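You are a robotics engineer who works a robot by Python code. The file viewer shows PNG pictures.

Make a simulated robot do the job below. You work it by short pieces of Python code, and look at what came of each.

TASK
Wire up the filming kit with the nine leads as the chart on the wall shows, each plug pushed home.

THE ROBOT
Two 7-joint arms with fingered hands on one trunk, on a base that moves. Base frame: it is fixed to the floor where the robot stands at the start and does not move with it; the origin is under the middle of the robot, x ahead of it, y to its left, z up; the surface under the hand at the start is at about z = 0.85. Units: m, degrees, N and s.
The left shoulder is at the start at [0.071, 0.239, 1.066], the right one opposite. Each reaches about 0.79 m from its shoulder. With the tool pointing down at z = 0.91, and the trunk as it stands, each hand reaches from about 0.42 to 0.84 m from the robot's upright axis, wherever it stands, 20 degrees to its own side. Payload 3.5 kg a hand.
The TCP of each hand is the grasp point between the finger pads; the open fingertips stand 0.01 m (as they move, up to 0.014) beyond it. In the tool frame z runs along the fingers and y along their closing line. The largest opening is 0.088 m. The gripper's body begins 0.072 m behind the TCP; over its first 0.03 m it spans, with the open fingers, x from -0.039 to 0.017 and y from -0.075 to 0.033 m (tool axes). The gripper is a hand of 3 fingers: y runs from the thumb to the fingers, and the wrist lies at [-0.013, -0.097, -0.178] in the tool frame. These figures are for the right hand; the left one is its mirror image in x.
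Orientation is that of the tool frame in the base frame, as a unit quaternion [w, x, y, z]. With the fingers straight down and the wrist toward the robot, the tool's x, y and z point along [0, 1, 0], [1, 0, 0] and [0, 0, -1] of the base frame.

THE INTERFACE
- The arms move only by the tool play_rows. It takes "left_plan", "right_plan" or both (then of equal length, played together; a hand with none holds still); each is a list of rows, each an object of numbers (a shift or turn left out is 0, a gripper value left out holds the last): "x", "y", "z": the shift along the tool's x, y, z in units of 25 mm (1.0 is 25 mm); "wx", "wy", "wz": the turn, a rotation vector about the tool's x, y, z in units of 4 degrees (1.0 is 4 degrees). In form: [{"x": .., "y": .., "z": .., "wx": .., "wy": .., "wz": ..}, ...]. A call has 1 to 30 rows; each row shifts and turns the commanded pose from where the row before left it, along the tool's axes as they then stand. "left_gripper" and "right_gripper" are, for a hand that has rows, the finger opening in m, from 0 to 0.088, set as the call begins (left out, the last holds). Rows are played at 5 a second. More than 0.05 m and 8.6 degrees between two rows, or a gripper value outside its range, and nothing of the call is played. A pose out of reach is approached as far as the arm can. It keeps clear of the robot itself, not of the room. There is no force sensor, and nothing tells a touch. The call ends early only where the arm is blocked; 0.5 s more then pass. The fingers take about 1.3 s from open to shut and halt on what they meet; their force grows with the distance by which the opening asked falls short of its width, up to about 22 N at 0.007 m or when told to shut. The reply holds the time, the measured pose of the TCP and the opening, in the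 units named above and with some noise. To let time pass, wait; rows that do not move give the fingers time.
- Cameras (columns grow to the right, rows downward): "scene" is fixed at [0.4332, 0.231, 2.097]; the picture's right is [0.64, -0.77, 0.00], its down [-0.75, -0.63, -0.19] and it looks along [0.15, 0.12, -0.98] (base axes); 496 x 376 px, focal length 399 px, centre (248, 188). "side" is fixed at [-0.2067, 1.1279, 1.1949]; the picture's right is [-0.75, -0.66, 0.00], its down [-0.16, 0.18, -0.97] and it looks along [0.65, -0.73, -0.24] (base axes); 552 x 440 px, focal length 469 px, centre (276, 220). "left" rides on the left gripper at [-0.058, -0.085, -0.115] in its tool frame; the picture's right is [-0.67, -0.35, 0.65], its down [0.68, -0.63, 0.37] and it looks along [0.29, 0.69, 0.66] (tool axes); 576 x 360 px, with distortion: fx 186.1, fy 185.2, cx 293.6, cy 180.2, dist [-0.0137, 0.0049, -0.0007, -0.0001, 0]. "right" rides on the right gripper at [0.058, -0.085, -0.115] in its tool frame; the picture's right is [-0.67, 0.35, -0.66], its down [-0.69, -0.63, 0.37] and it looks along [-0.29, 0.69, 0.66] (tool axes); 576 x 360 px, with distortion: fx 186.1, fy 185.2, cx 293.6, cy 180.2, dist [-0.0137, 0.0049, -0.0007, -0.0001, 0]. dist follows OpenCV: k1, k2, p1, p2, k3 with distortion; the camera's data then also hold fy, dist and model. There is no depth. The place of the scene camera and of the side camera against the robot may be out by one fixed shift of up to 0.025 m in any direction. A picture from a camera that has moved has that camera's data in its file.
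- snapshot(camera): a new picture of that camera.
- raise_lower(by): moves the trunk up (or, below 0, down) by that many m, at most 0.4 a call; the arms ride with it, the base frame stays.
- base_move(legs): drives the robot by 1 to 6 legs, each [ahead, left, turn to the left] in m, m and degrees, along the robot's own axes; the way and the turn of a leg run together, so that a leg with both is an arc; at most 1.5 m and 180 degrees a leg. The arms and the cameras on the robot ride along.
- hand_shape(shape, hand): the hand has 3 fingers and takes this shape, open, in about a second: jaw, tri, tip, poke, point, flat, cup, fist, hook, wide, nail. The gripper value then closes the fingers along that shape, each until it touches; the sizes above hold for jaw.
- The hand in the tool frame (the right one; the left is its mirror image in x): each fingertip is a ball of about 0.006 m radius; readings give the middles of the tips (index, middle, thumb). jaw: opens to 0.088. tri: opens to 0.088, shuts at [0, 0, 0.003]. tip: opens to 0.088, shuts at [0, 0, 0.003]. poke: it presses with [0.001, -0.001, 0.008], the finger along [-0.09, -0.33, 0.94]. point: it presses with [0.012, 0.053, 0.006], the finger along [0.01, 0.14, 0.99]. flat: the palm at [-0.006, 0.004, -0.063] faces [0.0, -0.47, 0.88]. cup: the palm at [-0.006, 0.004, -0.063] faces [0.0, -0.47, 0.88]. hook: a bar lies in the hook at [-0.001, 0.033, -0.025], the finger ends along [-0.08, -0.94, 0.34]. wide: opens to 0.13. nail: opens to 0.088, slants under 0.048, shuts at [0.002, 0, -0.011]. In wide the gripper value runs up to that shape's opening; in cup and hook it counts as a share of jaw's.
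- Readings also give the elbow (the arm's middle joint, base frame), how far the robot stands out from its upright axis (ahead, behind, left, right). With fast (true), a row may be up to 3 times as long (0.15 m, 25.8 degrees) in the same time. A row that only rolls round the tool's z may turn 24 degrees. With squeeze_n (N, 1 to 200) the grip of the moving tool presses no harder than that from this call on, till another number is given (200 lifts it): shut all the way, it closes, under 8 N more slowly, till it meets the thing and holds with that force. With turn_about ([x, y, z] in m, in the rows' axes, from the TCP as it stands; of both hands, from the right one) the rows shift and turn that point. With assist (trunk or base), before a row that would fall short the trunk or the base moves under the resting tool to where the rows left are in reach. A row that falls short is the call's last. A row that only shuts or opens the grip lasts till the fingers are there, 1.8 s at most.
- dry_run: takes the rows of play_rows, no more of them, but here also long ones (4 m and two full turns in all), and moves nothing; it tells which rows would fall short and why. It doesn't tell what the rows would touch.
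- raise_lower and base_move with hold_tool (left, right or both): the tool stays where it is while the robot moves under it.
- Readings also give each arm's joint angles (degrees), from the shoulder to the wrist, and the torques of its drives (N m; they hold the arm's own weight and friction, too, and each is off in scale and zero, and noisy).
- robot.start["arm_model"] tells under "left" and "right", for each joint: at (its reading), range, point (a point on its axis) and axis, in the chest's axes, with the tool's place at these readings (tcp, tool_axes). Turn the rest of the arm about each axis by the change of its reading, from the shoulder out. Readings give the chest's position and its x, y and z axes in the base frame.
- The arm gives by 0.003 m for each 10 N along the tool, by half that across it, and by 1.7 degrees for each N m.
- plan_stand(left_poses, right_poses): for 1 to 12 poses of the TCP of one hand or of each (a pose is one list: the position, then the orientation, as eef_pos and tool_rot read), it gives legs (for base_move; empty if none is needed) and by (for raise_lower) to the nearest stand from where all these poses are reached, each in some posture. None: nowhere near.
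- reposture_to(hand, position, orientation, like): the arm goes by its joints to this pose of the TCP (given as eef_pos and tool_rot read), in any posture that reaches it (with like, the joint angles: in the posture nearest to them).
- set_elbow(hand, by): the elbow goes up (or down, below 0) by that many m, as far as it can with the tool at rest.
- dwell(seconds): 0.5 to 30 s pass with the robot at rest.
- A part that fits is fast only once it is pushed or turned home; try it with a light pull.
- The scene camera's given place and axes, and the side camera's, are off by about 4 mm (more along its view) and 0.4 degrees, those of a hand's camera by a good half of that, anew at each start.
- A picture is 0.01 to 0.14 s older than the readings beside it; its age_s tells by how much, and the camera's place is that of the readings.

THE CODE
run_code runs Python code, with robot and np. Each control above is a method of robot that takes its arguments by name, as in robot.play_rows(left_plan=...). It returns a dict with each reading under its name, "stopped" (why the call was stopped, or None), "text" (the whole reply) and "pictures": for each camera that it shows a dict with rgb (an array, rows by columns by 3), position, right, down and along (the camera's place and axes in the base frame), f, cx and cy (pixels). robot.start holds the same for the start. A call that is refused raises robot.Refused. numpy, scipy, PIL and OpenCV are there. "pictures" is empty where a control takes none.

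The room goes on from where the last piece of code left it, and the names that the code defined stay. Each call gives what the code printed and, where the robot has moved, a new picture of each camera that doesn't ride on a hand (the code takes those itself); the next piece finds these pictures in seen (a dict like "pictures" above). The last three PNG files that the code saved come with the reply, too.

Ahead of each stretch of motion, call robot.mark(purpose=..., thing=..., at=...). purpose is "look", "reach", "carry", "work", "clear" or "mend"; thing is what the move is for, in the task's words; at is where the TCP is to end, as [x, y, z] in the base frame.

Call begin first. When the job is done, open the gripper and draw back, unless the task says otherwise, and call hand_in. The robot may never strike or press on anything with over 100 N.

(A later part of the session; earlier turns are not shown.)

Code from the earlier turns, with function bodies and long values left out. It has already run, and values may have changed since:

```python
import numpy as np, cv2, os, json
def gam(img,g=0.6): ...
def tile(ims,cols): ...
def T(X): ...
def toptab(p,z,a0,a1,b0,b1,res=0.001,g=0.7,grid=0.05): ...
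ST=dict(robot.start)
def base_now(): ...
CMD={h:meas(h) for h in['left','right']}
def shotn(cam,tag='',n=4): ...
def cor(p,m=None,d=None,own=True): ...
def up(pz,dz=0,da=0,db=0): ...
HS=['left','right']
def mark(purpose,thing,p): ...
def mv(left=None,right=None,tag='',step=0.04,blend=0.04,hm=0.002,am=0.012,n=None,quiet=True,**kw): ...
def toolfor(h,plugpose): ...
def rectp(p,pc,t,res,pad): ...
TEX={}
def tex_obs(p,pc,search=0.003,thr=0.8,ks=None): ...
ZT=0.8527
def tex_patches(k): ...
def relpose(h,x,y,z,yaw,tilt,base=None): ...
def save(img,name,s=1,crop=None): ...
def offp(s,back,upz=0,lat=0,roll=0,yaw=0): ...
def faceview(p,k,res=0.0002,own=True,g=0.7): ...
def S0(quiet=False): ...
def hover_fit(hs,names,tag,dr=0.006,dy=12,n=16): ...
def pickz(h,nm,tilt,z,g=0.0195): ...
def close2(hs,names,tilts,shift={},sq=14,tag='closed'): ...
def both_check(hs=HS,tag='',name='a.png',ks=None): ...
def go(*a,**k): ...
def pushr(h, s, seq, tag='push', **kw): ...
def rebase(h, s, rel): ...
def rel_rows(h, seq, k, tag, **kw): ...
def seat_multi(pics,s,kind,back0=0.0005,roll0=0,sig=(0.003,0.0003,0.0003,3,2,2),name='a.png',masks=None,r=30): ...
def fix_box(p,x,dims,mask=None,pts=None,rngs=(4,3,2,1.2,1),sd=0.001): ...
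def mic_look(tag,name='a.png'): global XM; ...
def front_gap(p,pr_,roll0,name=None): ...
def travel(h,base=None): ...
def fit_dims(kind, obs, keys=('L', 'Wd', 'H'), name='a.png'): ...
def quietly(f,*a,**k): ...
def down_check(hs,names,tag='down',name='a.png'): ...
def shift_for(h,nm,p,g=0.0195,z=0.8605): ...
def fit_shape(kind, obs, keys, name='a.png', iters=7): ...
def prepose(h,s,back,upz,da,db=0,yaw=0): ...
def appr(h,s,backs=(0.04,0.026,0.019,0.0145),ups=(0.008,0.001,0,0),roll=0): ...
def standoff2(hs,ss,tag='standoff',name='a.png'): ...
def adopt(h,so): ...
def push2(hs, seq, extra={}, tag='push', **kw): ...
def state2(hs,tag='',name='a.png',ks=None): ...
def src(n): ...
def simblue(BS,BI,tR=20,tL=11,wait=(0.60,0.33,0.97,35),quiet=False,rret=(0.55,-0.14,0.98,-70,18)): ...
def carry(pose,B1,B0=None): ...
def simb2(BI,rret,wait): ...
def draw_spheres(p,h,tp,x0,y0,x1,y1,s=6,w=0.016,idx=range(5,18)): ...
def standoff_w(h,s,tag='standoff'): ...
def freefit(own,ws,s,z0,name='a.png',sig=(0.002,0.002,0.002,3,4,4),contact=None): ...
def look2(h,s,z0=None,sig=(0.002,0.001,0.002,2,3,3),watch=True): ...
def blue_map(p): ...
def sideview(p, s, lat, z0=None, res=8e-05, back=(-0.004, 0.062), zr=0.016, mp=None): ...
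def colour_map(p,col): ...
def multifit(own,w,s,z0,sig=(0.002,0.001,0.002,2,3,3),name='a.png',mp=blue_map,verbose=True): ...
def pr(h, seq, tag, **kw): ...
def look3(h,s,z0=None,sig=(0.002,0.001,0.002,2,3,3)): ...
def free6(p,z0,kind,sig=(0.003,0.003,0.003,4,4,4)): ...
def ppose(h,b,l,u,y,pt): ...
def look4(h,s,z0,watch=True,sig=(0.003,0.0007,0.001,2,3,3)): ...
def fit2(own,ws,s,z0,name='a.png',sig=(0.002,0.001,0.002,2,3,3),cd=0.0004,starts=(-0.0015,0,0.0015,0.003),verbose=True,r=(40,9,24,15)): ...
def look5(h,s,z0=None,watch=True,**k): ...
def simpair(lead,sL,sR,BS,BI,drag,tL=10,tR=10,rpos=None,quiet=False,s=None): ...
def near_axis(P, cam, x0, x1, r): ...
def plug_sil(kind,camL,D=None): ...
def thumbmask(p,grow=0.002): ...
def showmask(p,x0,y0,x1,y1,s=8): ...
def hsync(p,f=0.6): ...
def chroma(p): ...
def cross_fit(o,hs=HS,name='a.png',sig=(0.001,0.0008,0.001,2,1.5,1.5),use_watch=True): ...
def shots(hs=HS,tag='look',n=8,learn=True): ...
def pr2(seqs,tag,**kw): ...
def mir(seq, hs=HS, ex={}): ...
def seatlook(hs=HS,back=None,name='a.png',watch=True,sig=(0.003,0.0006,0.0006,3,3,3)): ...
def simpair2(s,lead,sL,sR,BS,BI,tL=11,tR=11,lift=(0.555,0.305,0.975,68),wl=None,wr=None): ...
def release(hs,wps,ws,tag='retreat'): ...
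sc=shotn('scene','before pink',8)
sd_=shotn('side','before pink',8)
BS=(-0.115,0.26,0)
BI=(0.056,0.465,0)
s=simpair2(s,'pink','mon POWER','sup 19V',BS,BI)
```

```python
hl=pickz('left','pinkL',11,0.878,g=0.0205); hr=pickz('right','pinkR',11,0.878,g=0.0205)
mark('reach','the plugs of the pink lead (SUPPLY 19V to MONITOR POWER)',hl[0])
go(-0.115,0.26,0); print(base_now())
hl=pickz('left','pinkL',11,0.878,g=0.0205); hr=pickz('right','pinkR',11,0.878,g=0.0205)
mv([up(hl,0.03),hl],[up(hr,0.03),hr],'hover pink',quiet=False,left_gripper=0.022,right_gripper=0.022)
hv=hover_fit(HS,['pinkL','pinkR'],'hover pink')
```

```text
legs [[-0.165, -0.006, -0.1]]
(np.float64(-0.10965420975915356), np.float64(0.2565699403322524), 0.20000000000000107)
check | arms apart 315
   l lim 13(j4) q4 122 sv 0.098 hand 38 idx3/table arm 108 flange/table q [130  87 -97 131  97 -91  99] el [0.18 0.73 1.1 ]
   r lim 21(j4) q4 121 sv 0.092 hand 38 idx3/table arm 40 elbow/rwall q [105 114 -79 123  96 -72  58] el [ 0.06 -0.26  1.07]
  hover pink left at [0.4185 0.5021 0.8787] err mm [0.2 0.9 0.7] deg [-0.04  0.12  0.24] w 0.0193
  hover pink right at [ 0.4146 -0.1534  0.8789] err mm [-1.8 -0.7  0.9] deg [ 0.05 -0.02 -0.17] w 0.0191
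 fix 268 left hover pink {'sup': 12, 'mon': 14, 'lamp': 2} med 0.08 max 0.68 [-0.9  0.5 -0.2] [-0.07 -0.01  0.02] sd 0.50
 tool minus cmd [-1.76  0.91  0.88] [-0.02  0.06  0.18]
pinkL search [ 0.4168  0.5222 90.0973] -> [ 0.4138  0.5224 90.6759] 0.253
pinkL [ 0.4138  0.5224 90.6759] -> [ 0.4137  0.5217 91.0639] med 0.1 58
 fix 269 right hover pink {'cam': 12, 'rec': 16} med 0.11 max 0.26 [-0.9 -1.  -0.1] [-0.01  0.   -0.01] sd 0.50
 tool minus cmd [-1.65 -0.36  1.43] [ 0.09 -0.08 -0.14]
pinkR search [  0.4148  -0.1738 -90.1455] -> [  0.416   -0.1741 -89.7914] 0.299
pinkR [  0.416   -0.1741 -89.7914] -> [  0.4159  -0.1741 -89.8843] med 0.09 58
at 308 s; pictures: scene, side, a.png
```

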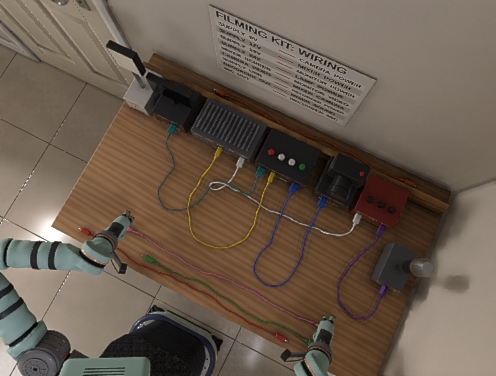

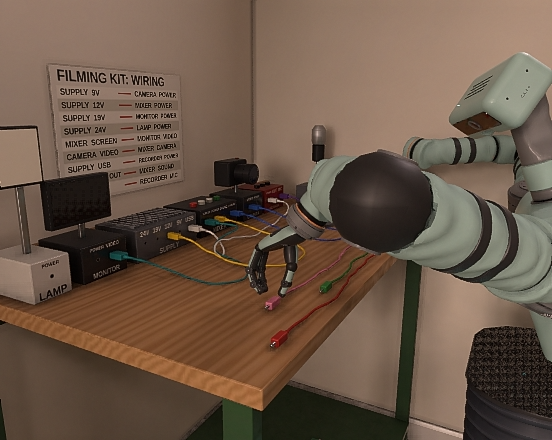

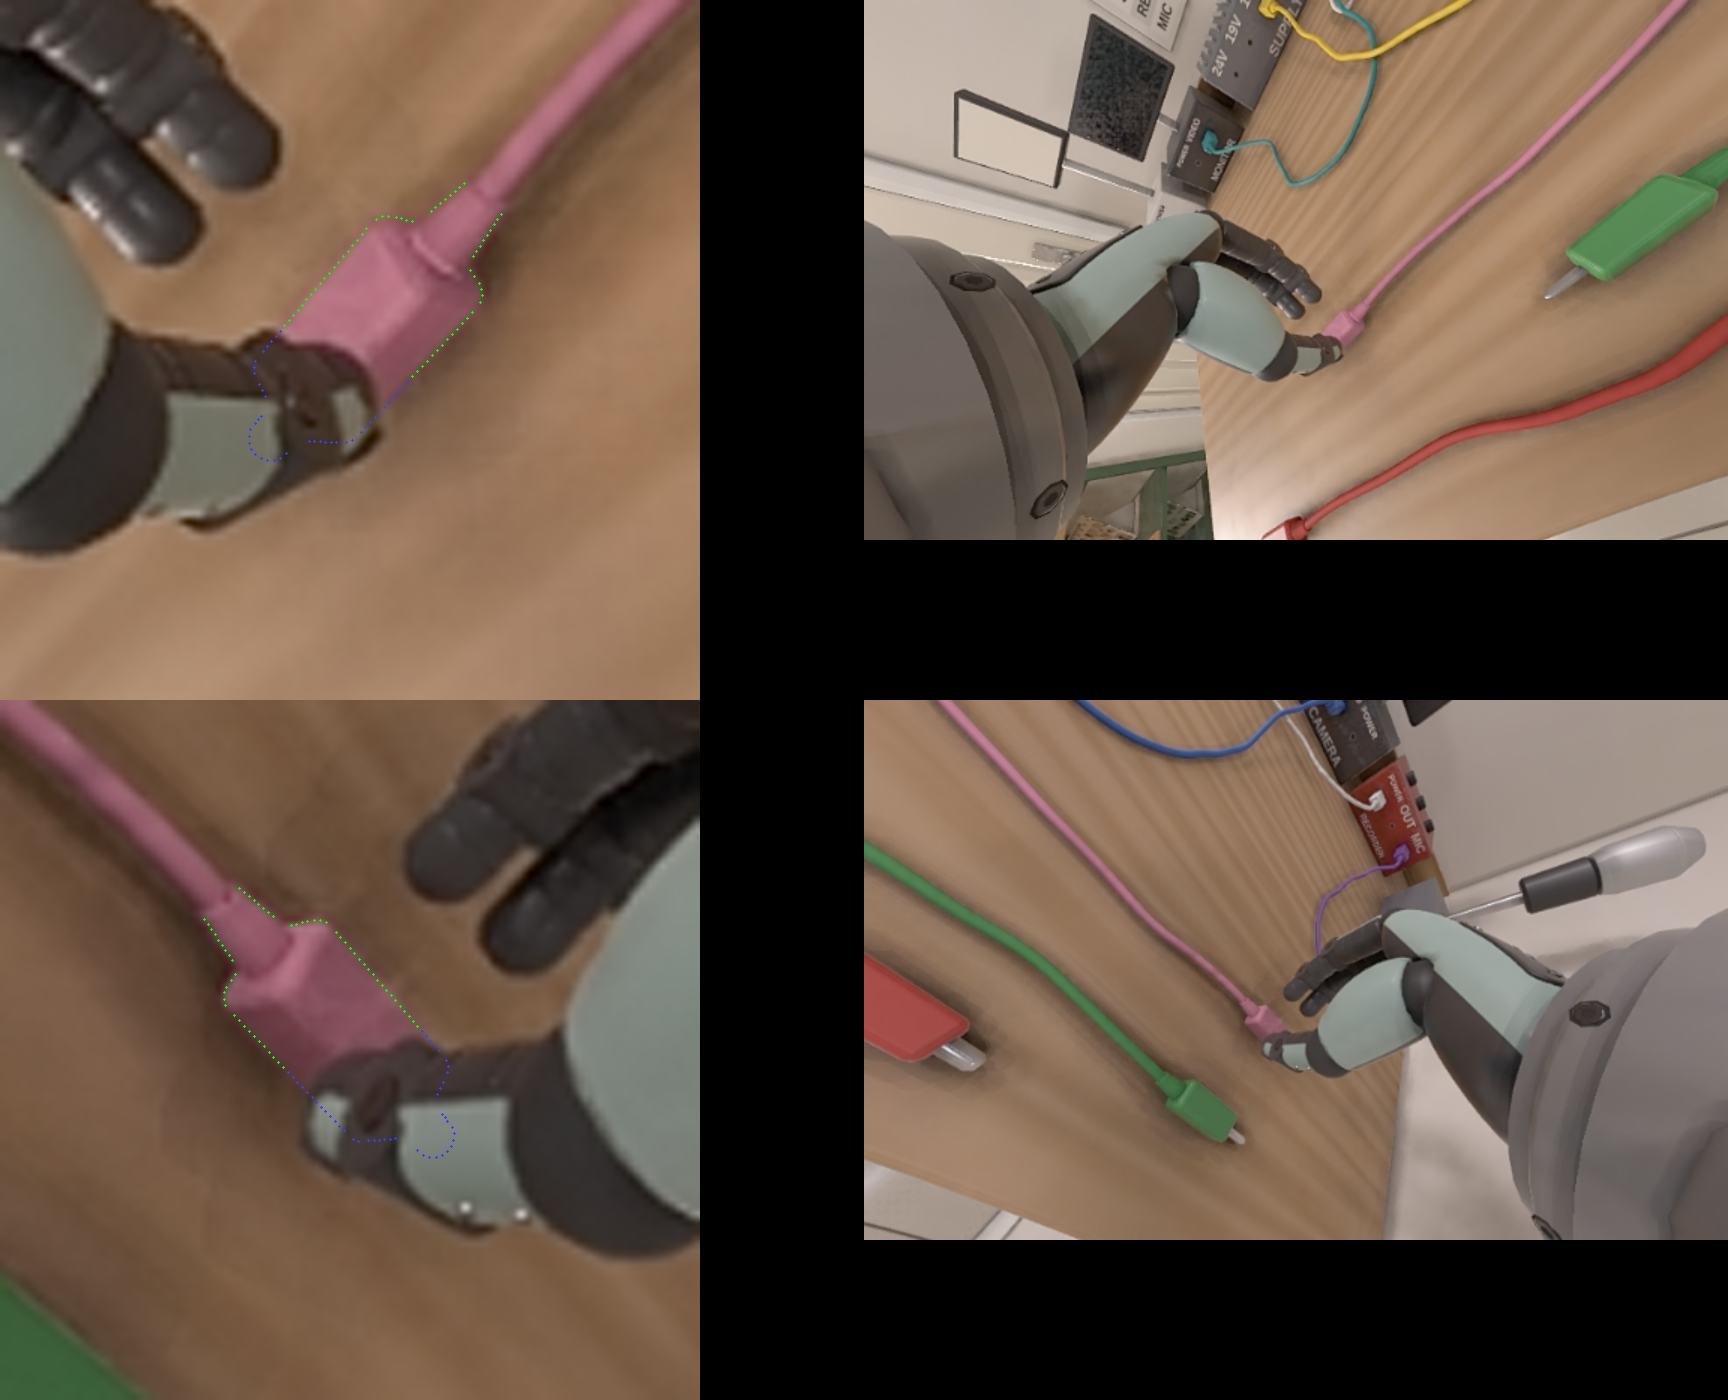

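```python
for h in HS: hsync(hv[h],0.7)
gl=pickz('left','pinkL',11,0.8628,g=0.0205); gr=pickz('right','pinkR',11,0.8628,g=0.0205)
mark('reach','the plugs of the pink lead',gl[0])
mv([gl],[gr],'down pink',step=0.012)
dn=down_check(HS,['pinkL','pinkR'])
```

```text
down pink left at [0.4156 0.5    0.8628] err mm [ 0.  -0.7  0. ] deg [-0.02  0.23 -0.14] w 0.0193
  down pink right at [ 0.4189 -0.1532  0.8615] err mm [ 1.6 -0.2 -1.3] deg [0.05 0.02 0.05] w 0.0191
 fix 270 left down {'sup': 11, 'mon': 14, 'lamp': 4} med 0.10 max 0.56 [-1.7  0.4  0.1] [-0.04 -0.02 -0.05] sd 0.46
 tool minus cmd [-1.31  0.08 -0.15] [-0.03  0.23 -0.32]
pinkL [ 0.4137  0.5217 91.0639] -> [ 0.4141  0.522  90.5972] med 0.09 52
   left tips [[-25.1, -17.0, -1.0], [-10.1, -17.0, 1.4], [-19.1, 17.7, 0.8]] tcp z 0.8627
 fix 271 right down {'cam': 10, 'rec': 19} med 0.09 max 0.27 [-1.  -1.3  0.7] [-0.04 -0.06  0.  ] sd 0.46
 tool minus cmd [ 1.    0.13 -0.67] [ 0.06 -0.05  0.17]
pinkR [  0.4159  -0.1741 -89.8843] -> [  0.4159  -0.1745 -89.668 ] med 0.09 46
   right tips [[-26.2, 19.7, -1.5], [-11.6, 19.4, 0.7], [-21.2, -13.9, -0.2]] tcp z 0.8621
at 308 s; pictures: scene, side, a.png
```

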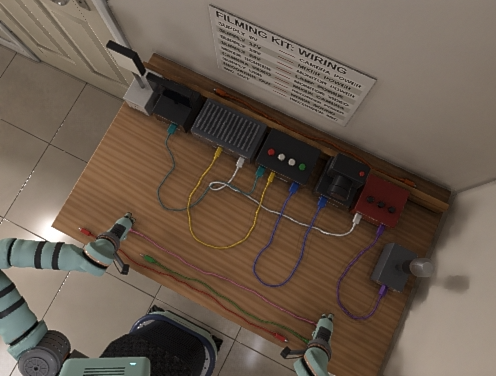

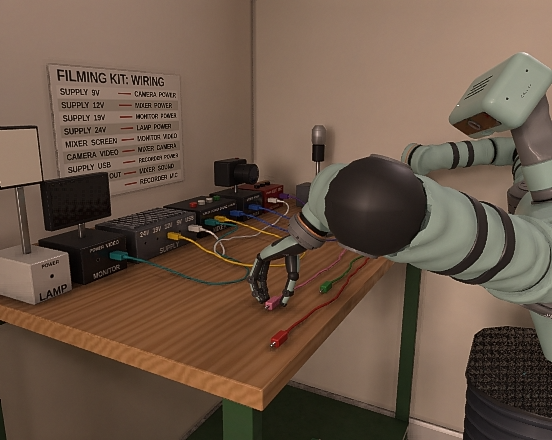

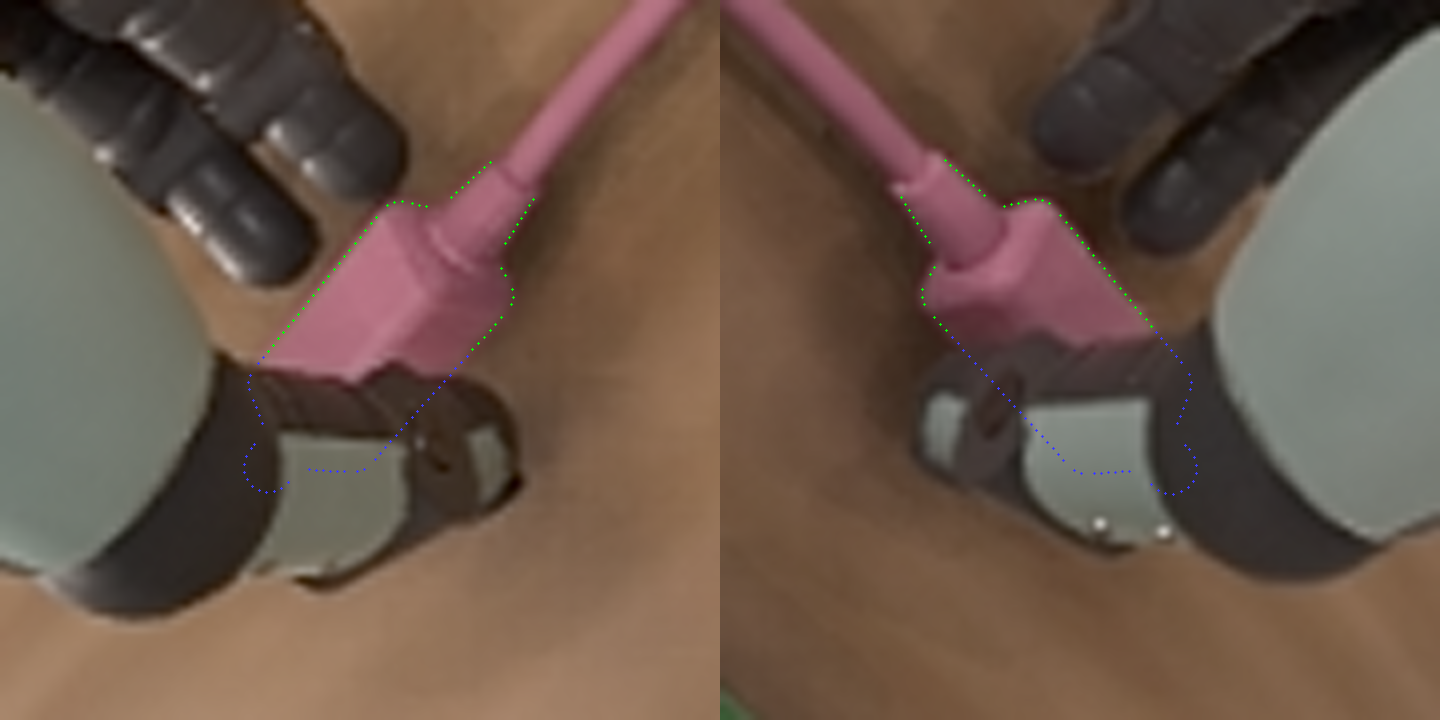

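```python
sh={h:shift_for(h,'pink'+h[0].upper(),dn[h],g=0.0205,z=0.8615) for h in HS}
print({h:np.round(T(v)*1000,1) for h,v in sh.items()})
cl=close2(HS,['pinkL','pinkR'],[11,11],sh,sq=12)
```

```text
{'left': array([ 0.2,  0.2, -1.2]), 'right': array([-1.6, -0.6, -0.6])}
  close left at [0.4145 0.5013 0.8605] err mm [-1.3  0.5 -1.1] deg [-0.02  0.23 -0.14] w 0.0081
  close right at [ 0.4174 -0.1535  0.8615] err mm [ 1.7  0.  -0.7] deg [0.21 0.   0.05] w 0.0071
 joint left in hand [0.0194 0.0004 0.006 ] rot [ 0.2 -0.4  1. ] cams differ [0. 0. 0.] med 0.15 47 sd [0.45 0.56 0.66] [1.9 1.5 1.2] tips [[-24.6, -9.7, -1.5], [-11.1, -10.4, 0.0], [-19.3, 11.3, 0.5]]
  plug z over table 6.2, tool-cmd [-1.   0.7 -0.6]
 joint right in hand [-0.0198  0.0003  0.0065] rot [ 0.   0.1 -0.8] cams differ [0. 0. 0.] med 0.08 46 sd [0.44 0.56 0.66] [1.9 1.5 1.2] tips [[-24.9, 9.7, -2.4], [-11.5, 9.9, 1.8], [-19.9, -11.1, -0.5]]
  plug z over table 6.9, tool-cmd [0.5 0.1 0.1]
at 310 s; pictures: scene, side, b.png
```

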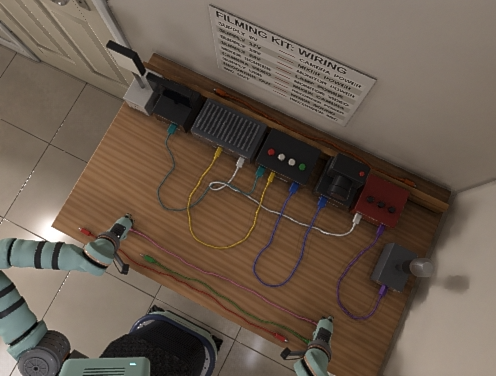

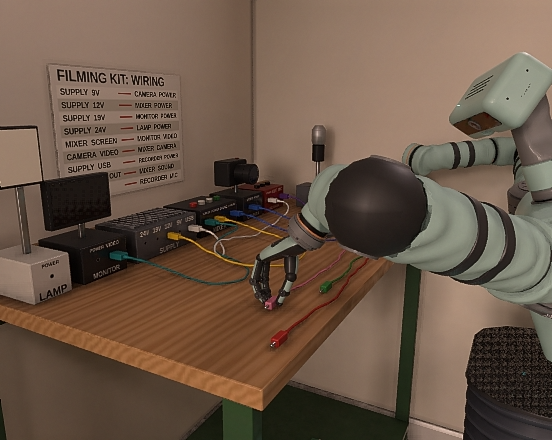

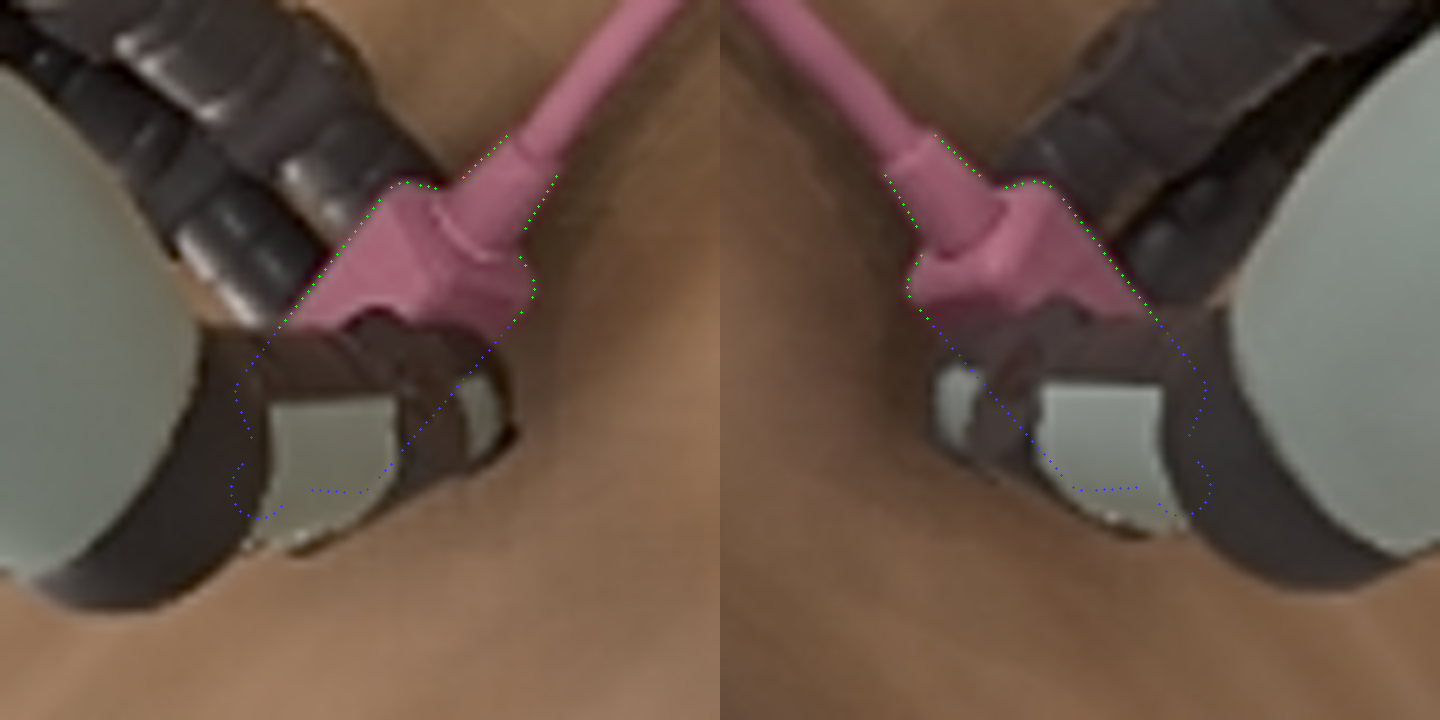

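```python
SS={'left':'mon POWER','right':'sup 19V'}
mark('carry','the pink lead to MONITOR POWER and SUPPLY 19V',toolfor('left',offp(SS['left'],0.05,0.025))[0])
mv([up(CMD['left'],0.04,0,-0.003),relpose('left',0.555,0.305,0.975,68,11)],[up(CMD['right'],0.04,0,0.003),relpose('right',0.555,-0.305,0.975,-68,11)],'lift pink',quiet=False)
go(0.056,0.465,0); print(base_now())
bc=both_check(tag='pink carried')
```

```text
check | arms apart 332
   l lim 13(j4) q4 114 sv 0.099 hand 41 idx3/table arm 110 flange/table q [134  99 -87 114 117 -84  45] el [0.13 0.76 1.09]
   r lim 21(j4) q4 114 sv 0.091 hand 41 idx3/table arm 41 elbow/rwall q [116 100 -66 114 118 -88  46] el [ 0.14 -0.24  1.07]
  lift pink left at [0.4446 0.5646 0.9761] err mm [0.2 1.1 1.1] deg [-0.21 -0.06  0.03] w 0.0079
  lift pink right at [ 0.4463 -0.0435  0.9735] err mm [-0.2  3.  -1.5] deg [-0.26  0.12 -0.08] w 0.0066
legs [[0.166, 0.208, -0.2]]
(np.float64(0.05411630167228811), np.float64(0.4660425151134968), 0.10000000000000142)
 fix 274 left pink carried {'mon': 16, 'lamp': 12} med 0.19 max 0.80 [ 2.2 -0.4 -2. ] [-0.01  0.12  0.02] sd 0.40
 tool minus cmd [-0.52 -0.23  0.86] [ 0.23 -0.    0.04]
 joint left in hand [0.0192 0.0003 0.0061] rot [-0.2 -0.2 -1. ] cams differ [0. 0. 0.] med 0.11 49 sd [0.44 0.55 0.65] [1.9 1.5 1.2] tips [[-24.3, -10.2, -1.3], [-10.7, -9.3, 1.7], [-19.1, 11.7, 0.5]]
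 fix 275 right pink carried {'mix': 5, 'sup': 21, 'cam': 9, 'rec': 13} med 0.12 max 0.74 [ 0.1  1.3 -0. ] [-0.03 -0.02 -0.16] sd 0.32
 tool minus cmd [-1.12 -0.78  0.16] [ 0.17 -0.13 -0.14]
 joint right in hand [-0.0201  0.0003  0.0065] rot [ 0.3 -0.   0.5] cams differ [0. 0. 0.] med 0.06 44 sd [0.5  0.57 0.68] [1.9 1.5 1.2] tips [[-25.5, 9.6, -1.7], [-9.7, 9.8, 0.5], [-20.2, -10.4, -0.2]]
at 314 s; pictures: scene, side, a.png
```

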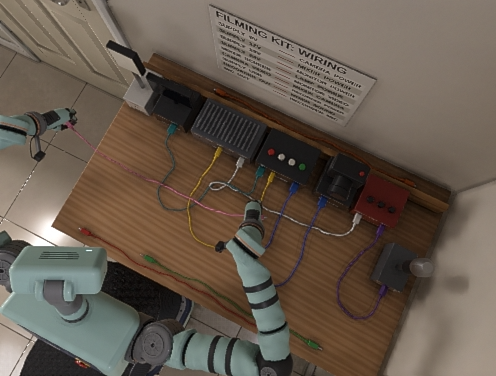

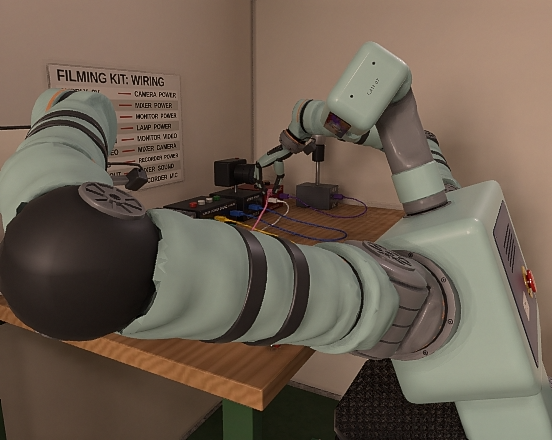

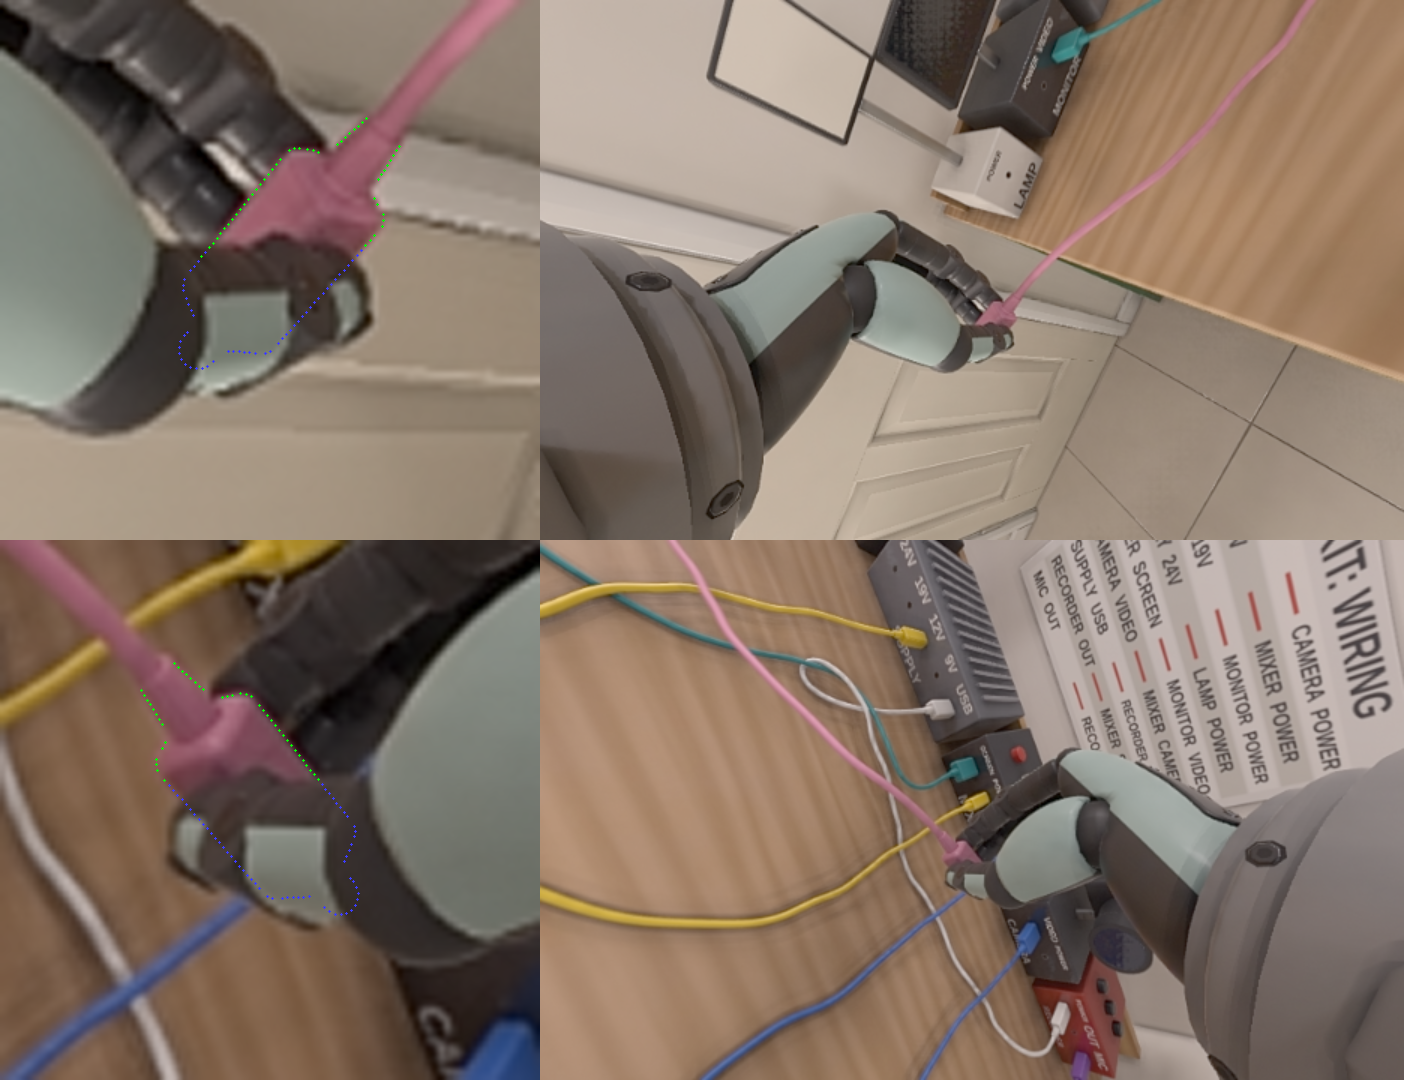

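```python
for h in HS: hsync(bc[h],1.0)
pre={h:toolfor(h,offp(SS[h],0.05,0.025)) for h in HS}
mark('carry','the pink plugs to MONITOR POWER and SUPPLY 19V',pre['left'][0])
mv([pre['left']],[pre['right']],'pre pink',quiet=False)
o=both_check(tag='pink pre',name='b.png')
cf=cross_fit(o)
```

```text
check | arms apart 82
   l lim 19(j5) q4 80 sv 0.085 hand 54 mid2/mon arm 84 wrist/lampp q [118  60 -74  80 145 -78 -27] el [0.46 0.84 1.06]
   r lim 27(j5) q4 81 sv 0.089 hand 55 mid2/sup arm 79 ua3/table q [111  57 -63  81 137 -83 -21] el [0.47 0.1  1.03]
  pre pink left at [0.6937 0.5559 0.9207] err mm [ 0.3 -1.8  1.5] deg [0.03 0.21 0.12] w 0.0075
  pre pink right at [0.6922 0.3914 0.919 ] err mm [-0.3 -1.4 -0.2] deg [0.09 0.13 0.17] w 0.0064
 fix 276 left pink pre {'lamp': 1} med 0.02 max 0.02 [ 1.4  1.  -1.2] [0.02 0.02 0.02] sd 0.80
 tool minus cmd [ 0.64 -0.92  0.16] [0.13 0.22 0.09]
 joint left in hand [0.0196 0.0004 0.0059] rot [ 0.2 -0.4 -0.2] cams differ [0. 0. 0.] med 0.13 50 sd [0.46 0.56 0.66] [1.9 1.5 1.2] tips [[-24.6, -10.2, -1.3], [-10.5, -10.1, 1.0], [-19.5, 11.8, 0.3]]
 fix 277 right pink pre {'sup': 8} med 0.06 max 0.28 [-0.2  0.6  1.2] [ 0.08  0.03 -0.01] sd 0.35
 tool minus cmd [-0.66 -1.33 -0.31] [0.1  0.09 0.13]
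 joint right in hand [-0.02    0.0003  0.006 ] rot [ 0.1 -0.2  1. ] cams differ [0. 0. 0.] med 0.12 46 sd [0.51 0.57 0.68] [2.  1.5 1.2] tips [[-25.5, 9.7, -3.3], [-10.9, 8.9, 0.6], [-19.8, -11.1, 0.0]]
left mon POWER
 in socket frame: face [-49.   -1.1  25.3] tip [-39.8  -1.1  25.3] mm, turn(roll,pitch,yaw) [ 0.6 -0.4 -0.1]
  med 0.14 n 50 sd [0.45 0.56 0.6 ] [1.9 1.2 0.9] cams differ [0. 0. 0.] tips [[-24.7, -10.1, -1.2], [-10.6, -10.0, 1.2], [-19.5, 11.8, 0.4]]
 in socket frame: face [-49.3  -0.7  25.7] tip [-40.2  -0.7  25.8] mm, turn(roll,pitch,yaw) [ 0.1 -0.5  0.1]
  med 0.17 n 92 sd [0.24 0.33 0.33] [1.9 0.5 0.5] cams differ [-0.3  0.1 -0.1] tips [[-24.4, -10.4, -1.7], [-10.3, -10.4, 0.6], [-19.2, 11.5, 0.0]]
right sup 19V
 in socket frame: face [-50.9  -1.3  25.2] tip [-41.8  -1.   25.2] mm, turn(roll,pitch,yaw) [0.3 0.  1.3]
  med 0.12 n 46 sd [0.5  0.56 0.62] [2.  1.2 0.9] cams differ [0. 0. 0.] tips [[-25.4, 9.9, -3.4], [-10.7, 9.0, 0.4], [-19.8, -11.0, -0.1]]
 in socket frame: face [-49.6   0.1  23.9] tip [-40.5   0.2  24. ] mm, turn(roll,pitch,yaw) [ 0.5 -1.   0.8]
  med 0.13 n 103 sd [0.26 0.31 0.3 ] [1.9 0.4 0.5] cams differ [ 0.4  0.2 -0.2] tips [[-26.7, 8.3, -1.6], [-12.0, 7.6, 2.0], [-20.9, -12.5, 1.7]]
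at 317 s; pictures: scene, side, b.png, a.png
```

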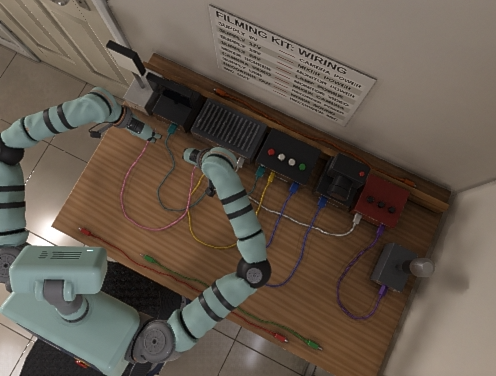

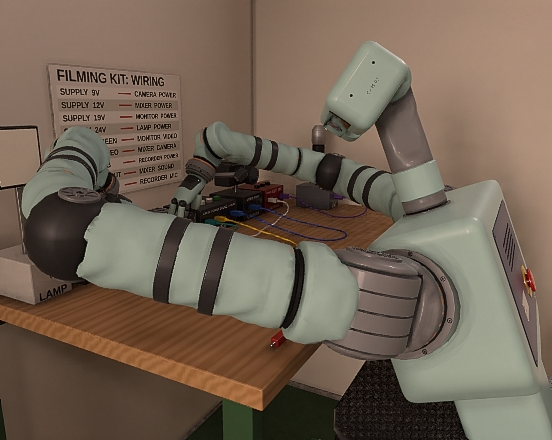

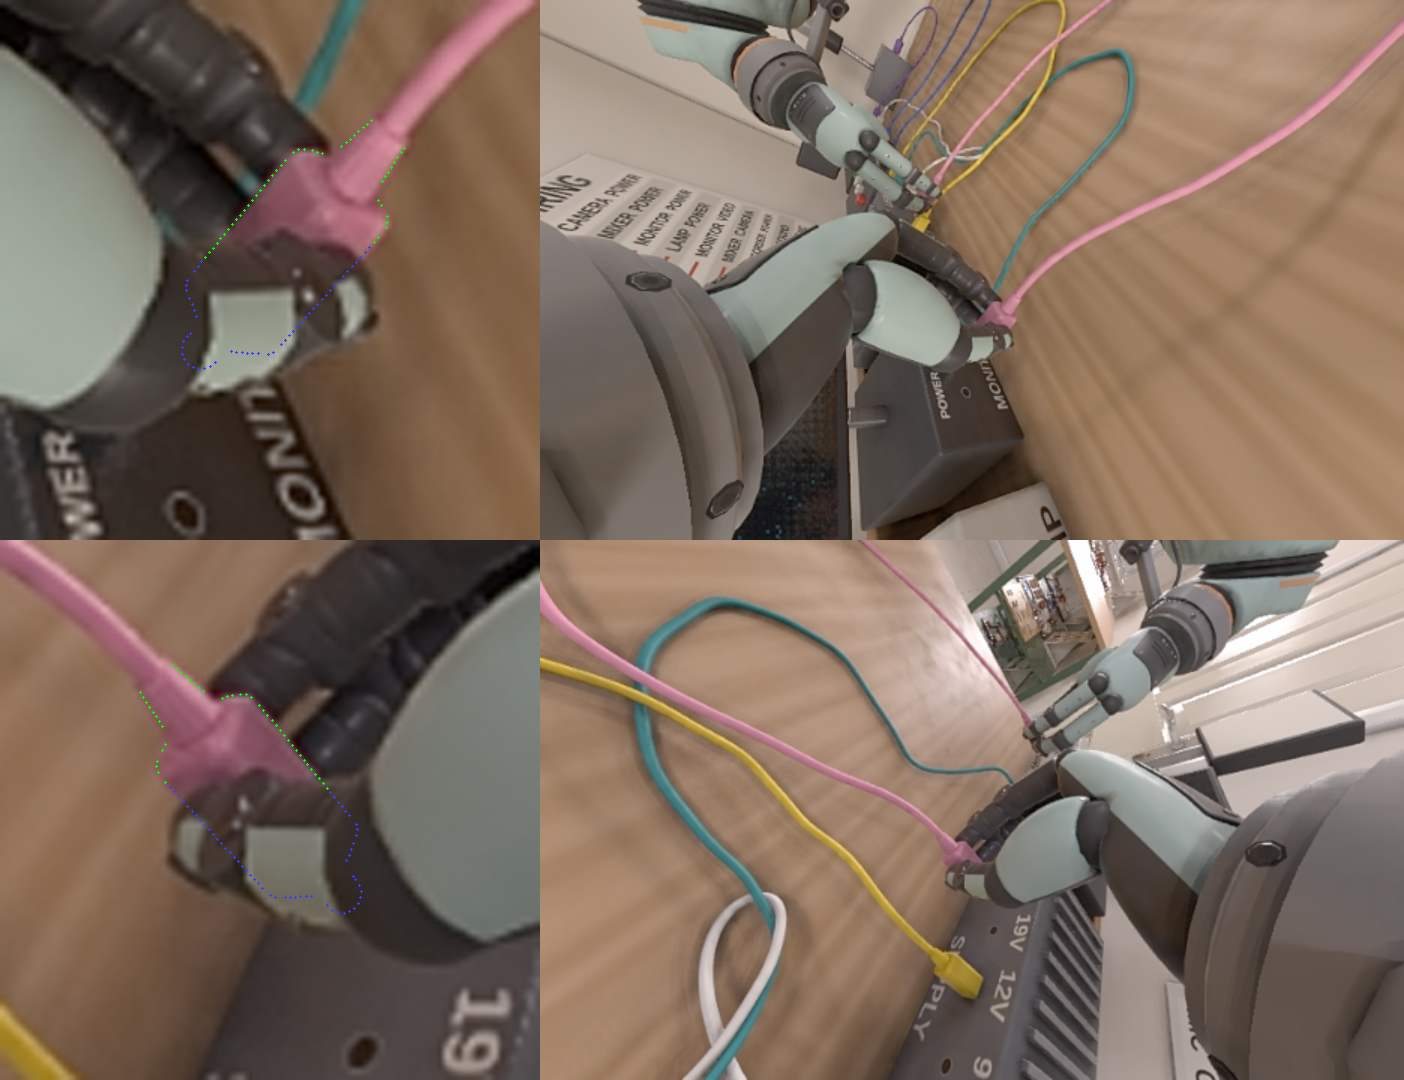

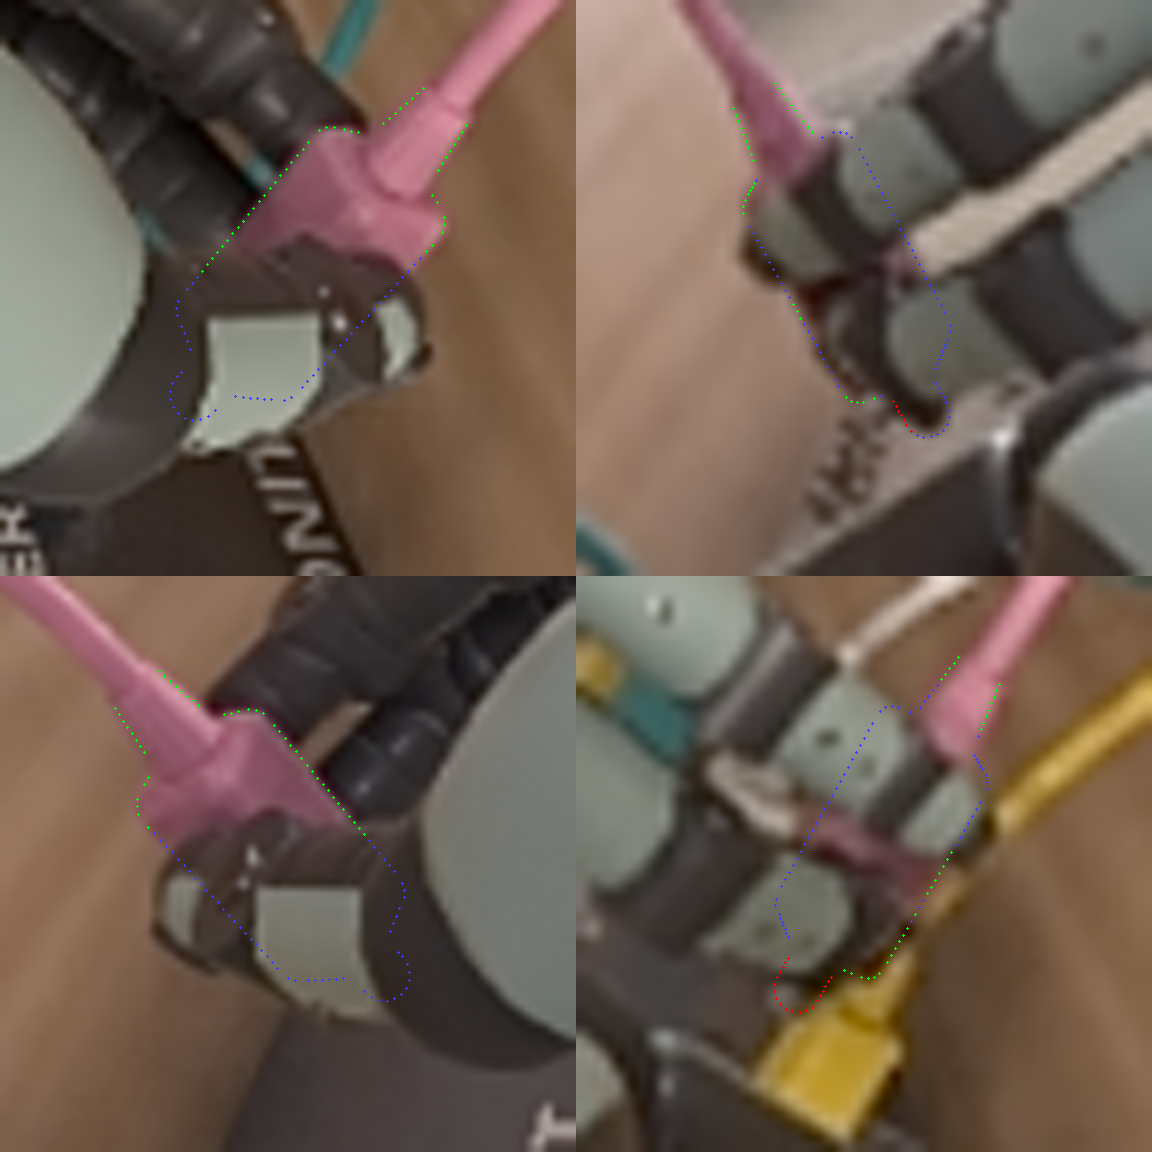

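```python
src('tex_obs'); src('cor'); src('toolpose'); src('dcmd')
save(tile([faceview(o['left'],'mon',0.00015),faceview(o['right'],'sup',0.0002)],1),'a.png')
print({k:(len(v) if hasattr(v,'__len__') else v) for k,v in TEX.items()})
```

```text
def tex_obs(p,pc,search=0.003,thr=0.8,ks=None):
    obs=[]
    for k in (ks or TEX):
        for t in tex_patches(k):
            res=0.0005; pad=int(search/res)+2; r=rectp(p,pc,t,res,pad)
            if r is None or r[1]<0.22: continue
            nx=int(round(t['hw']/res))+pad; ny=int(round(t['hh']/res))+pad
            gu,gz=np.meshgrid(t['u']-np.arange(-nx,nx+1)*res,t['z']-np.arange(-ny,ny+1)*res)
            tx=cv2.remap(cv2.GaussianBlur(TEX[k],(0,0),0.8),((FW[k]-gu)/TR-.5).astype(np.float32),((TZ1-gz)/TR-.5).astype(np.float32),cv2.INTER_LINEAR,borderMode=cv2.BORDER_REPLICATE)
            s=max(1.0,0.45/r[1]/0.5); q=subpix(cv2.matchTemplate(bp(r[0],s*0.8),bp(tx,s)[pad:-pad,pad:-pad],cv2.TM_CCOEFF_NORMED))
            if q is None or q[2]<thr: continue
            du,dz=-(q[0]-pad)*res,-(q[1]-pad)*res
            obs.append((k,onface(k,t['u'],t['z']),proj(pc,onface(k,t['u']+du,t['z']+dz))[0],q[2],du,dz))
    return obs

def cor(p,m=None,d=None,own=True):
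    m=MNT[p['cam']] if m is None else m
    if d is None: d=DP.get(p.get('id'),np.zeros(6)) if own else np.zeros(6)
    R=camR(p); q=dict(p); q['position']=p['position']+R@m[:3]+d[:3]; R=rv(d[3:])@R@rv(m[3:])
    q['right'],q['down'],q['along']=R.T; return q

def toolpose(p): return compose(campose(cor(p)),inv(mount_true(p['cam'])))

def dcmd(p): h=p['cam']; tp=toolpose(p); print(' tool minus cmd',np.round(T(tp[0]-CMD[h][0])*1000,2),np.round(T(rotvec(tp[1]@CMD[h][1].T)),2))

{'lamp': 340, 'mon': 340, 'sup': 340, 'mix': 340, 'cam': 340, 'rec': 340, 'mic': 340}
at 317 s; pictures: a.png
```

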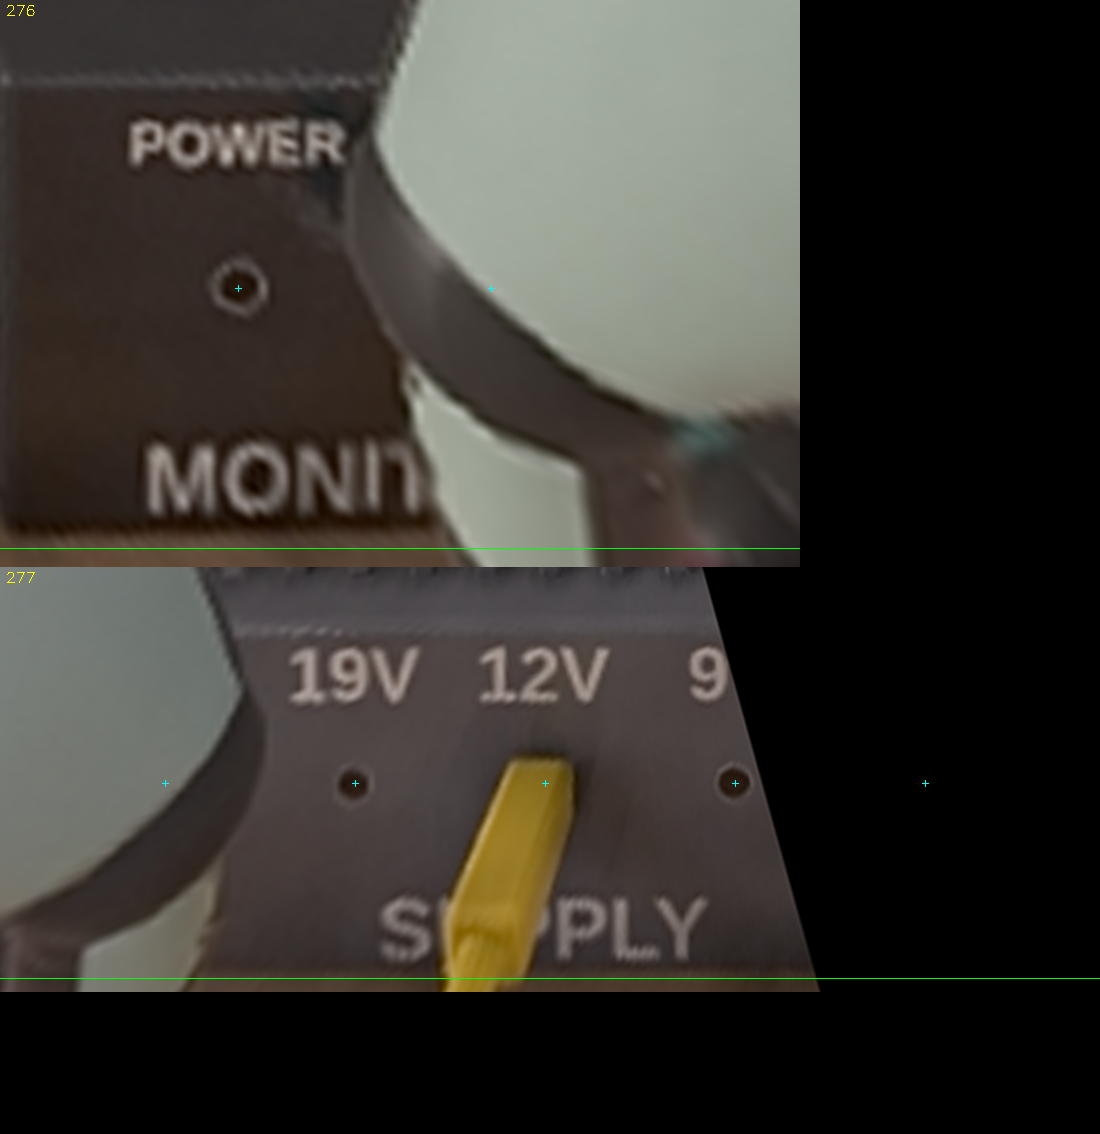

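```python
src('rectp'); src('tex_patches')
p=o['left']
for t in tex_patches('mon'):
    r=rectp(p,cor(p),t,0.0005,8); print({k:round(float(v),4) for k,v in t.items() if k in('u','z','hw','hh')}, None if r is None else round(r[1],2))
print([(round(x[3],2),round(x[4]*1000,2),round(x[5]*1000,2)) for x in tex_obs(p,cor(p),0.003,0.3,ks=['mon'])])
save(cv2.resize(TEX['mon']/TEX['mon'].max()*255,None,fx=2,fy=2)[...,None].repeat(3,2),'a.png')
```

```text
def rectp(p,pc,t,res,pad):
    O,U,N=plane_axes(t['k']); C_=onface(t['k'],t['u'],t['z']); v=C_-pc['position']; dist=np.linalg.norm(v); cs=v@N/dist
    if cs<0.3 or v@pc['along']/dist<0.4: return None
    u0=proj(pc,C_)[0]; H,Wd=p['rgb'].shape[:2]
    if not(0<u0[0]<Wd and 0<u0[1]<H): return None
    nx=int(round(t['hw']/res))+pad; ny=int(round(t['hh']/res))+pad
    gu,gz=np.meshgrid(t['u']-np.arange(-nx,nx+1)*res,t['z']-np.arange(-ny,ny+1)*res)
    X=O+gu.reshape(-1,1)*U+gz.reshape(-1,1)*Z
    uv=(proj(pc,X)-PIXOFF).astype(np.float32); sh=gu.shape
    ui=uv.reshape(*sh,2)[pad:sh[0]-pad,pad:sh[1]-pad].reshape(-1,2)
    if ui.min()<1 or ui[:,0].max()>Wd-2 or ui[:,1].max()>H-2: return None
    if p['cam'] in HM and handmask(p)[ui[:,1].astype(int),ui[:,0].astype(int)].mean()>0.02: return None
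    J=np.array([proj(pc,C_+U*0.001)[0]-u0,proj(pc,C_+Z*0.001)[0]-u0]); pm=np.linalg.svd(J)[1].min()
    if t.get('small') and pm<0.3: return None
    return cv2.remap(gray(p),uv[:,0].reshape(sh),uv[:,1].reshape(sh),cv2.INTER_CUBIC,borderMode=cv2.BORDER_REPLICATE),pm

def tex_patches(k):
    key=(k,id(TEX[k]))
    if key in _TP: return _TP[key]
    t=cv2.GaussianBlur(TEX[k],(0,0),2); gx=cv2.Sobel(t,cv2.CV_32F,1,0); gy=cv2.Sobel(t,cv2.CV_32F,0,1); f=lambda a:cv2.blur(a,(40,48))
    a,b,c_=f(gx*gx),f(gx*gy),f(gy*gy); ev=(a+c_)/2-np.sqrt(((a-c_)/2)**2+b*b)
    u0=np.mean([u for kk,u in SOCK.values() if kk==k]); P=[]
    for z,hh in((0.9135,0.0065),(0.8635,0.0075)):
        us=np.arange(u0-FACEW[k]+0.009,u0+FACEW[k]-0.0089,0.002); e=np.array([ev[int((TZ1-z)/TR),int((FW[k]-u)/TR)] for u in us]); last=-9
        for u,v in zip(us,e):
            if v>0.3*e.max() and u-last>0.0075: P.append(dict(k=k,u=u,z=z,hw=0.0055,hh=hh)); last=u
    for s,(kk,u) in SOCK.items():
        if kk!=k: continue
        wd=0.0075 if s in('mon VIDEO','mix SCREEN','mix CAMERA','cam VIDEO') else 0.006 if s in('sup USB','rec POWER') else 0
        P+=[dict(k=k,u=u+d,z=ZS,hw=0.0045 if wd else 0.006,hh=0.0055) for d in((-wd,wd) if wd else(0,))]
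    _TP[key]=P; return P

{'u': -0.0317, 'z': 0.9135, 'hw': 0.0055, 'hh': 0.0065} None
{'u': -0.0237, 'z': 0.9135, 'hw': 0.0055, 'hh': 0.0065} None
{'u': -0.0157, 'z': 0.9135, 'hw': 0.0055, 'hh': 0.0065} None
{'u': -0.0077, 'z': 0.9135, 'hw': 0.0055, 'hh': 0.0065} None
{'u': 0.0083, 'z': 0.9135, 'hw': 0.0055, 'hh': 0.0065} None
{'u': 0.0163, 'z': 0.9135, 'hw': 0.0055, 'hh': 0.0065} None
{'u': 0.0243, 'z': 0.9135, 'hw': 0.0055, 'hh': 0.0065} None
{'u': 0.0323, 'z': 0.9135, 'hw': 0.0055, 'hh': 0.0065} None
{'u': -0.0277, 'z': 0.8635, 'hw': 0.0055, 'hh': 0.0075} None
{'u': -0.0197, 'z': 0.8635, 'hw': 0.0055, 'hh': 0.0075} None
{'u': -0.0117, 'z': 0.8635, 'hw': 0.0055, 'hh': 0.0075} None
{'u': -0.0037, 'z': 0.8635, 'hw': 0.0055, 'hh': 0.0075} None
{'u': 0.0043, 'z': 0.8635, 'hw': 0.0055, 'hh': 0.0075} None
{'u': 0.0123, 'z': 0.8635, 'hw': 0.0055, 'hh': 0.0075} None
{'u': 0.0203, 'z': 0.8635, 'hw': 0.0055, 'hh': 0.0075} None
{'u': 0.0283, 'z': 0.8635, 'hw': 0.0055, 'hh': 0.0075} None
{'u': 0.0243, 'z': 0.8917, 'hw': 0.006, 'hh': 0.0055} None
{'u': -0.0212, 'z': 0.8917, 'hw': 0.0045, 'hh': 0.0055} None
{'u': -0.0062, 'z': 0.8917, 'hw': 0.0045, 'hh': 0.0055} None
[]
at 317 s; pictures: a.png
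```

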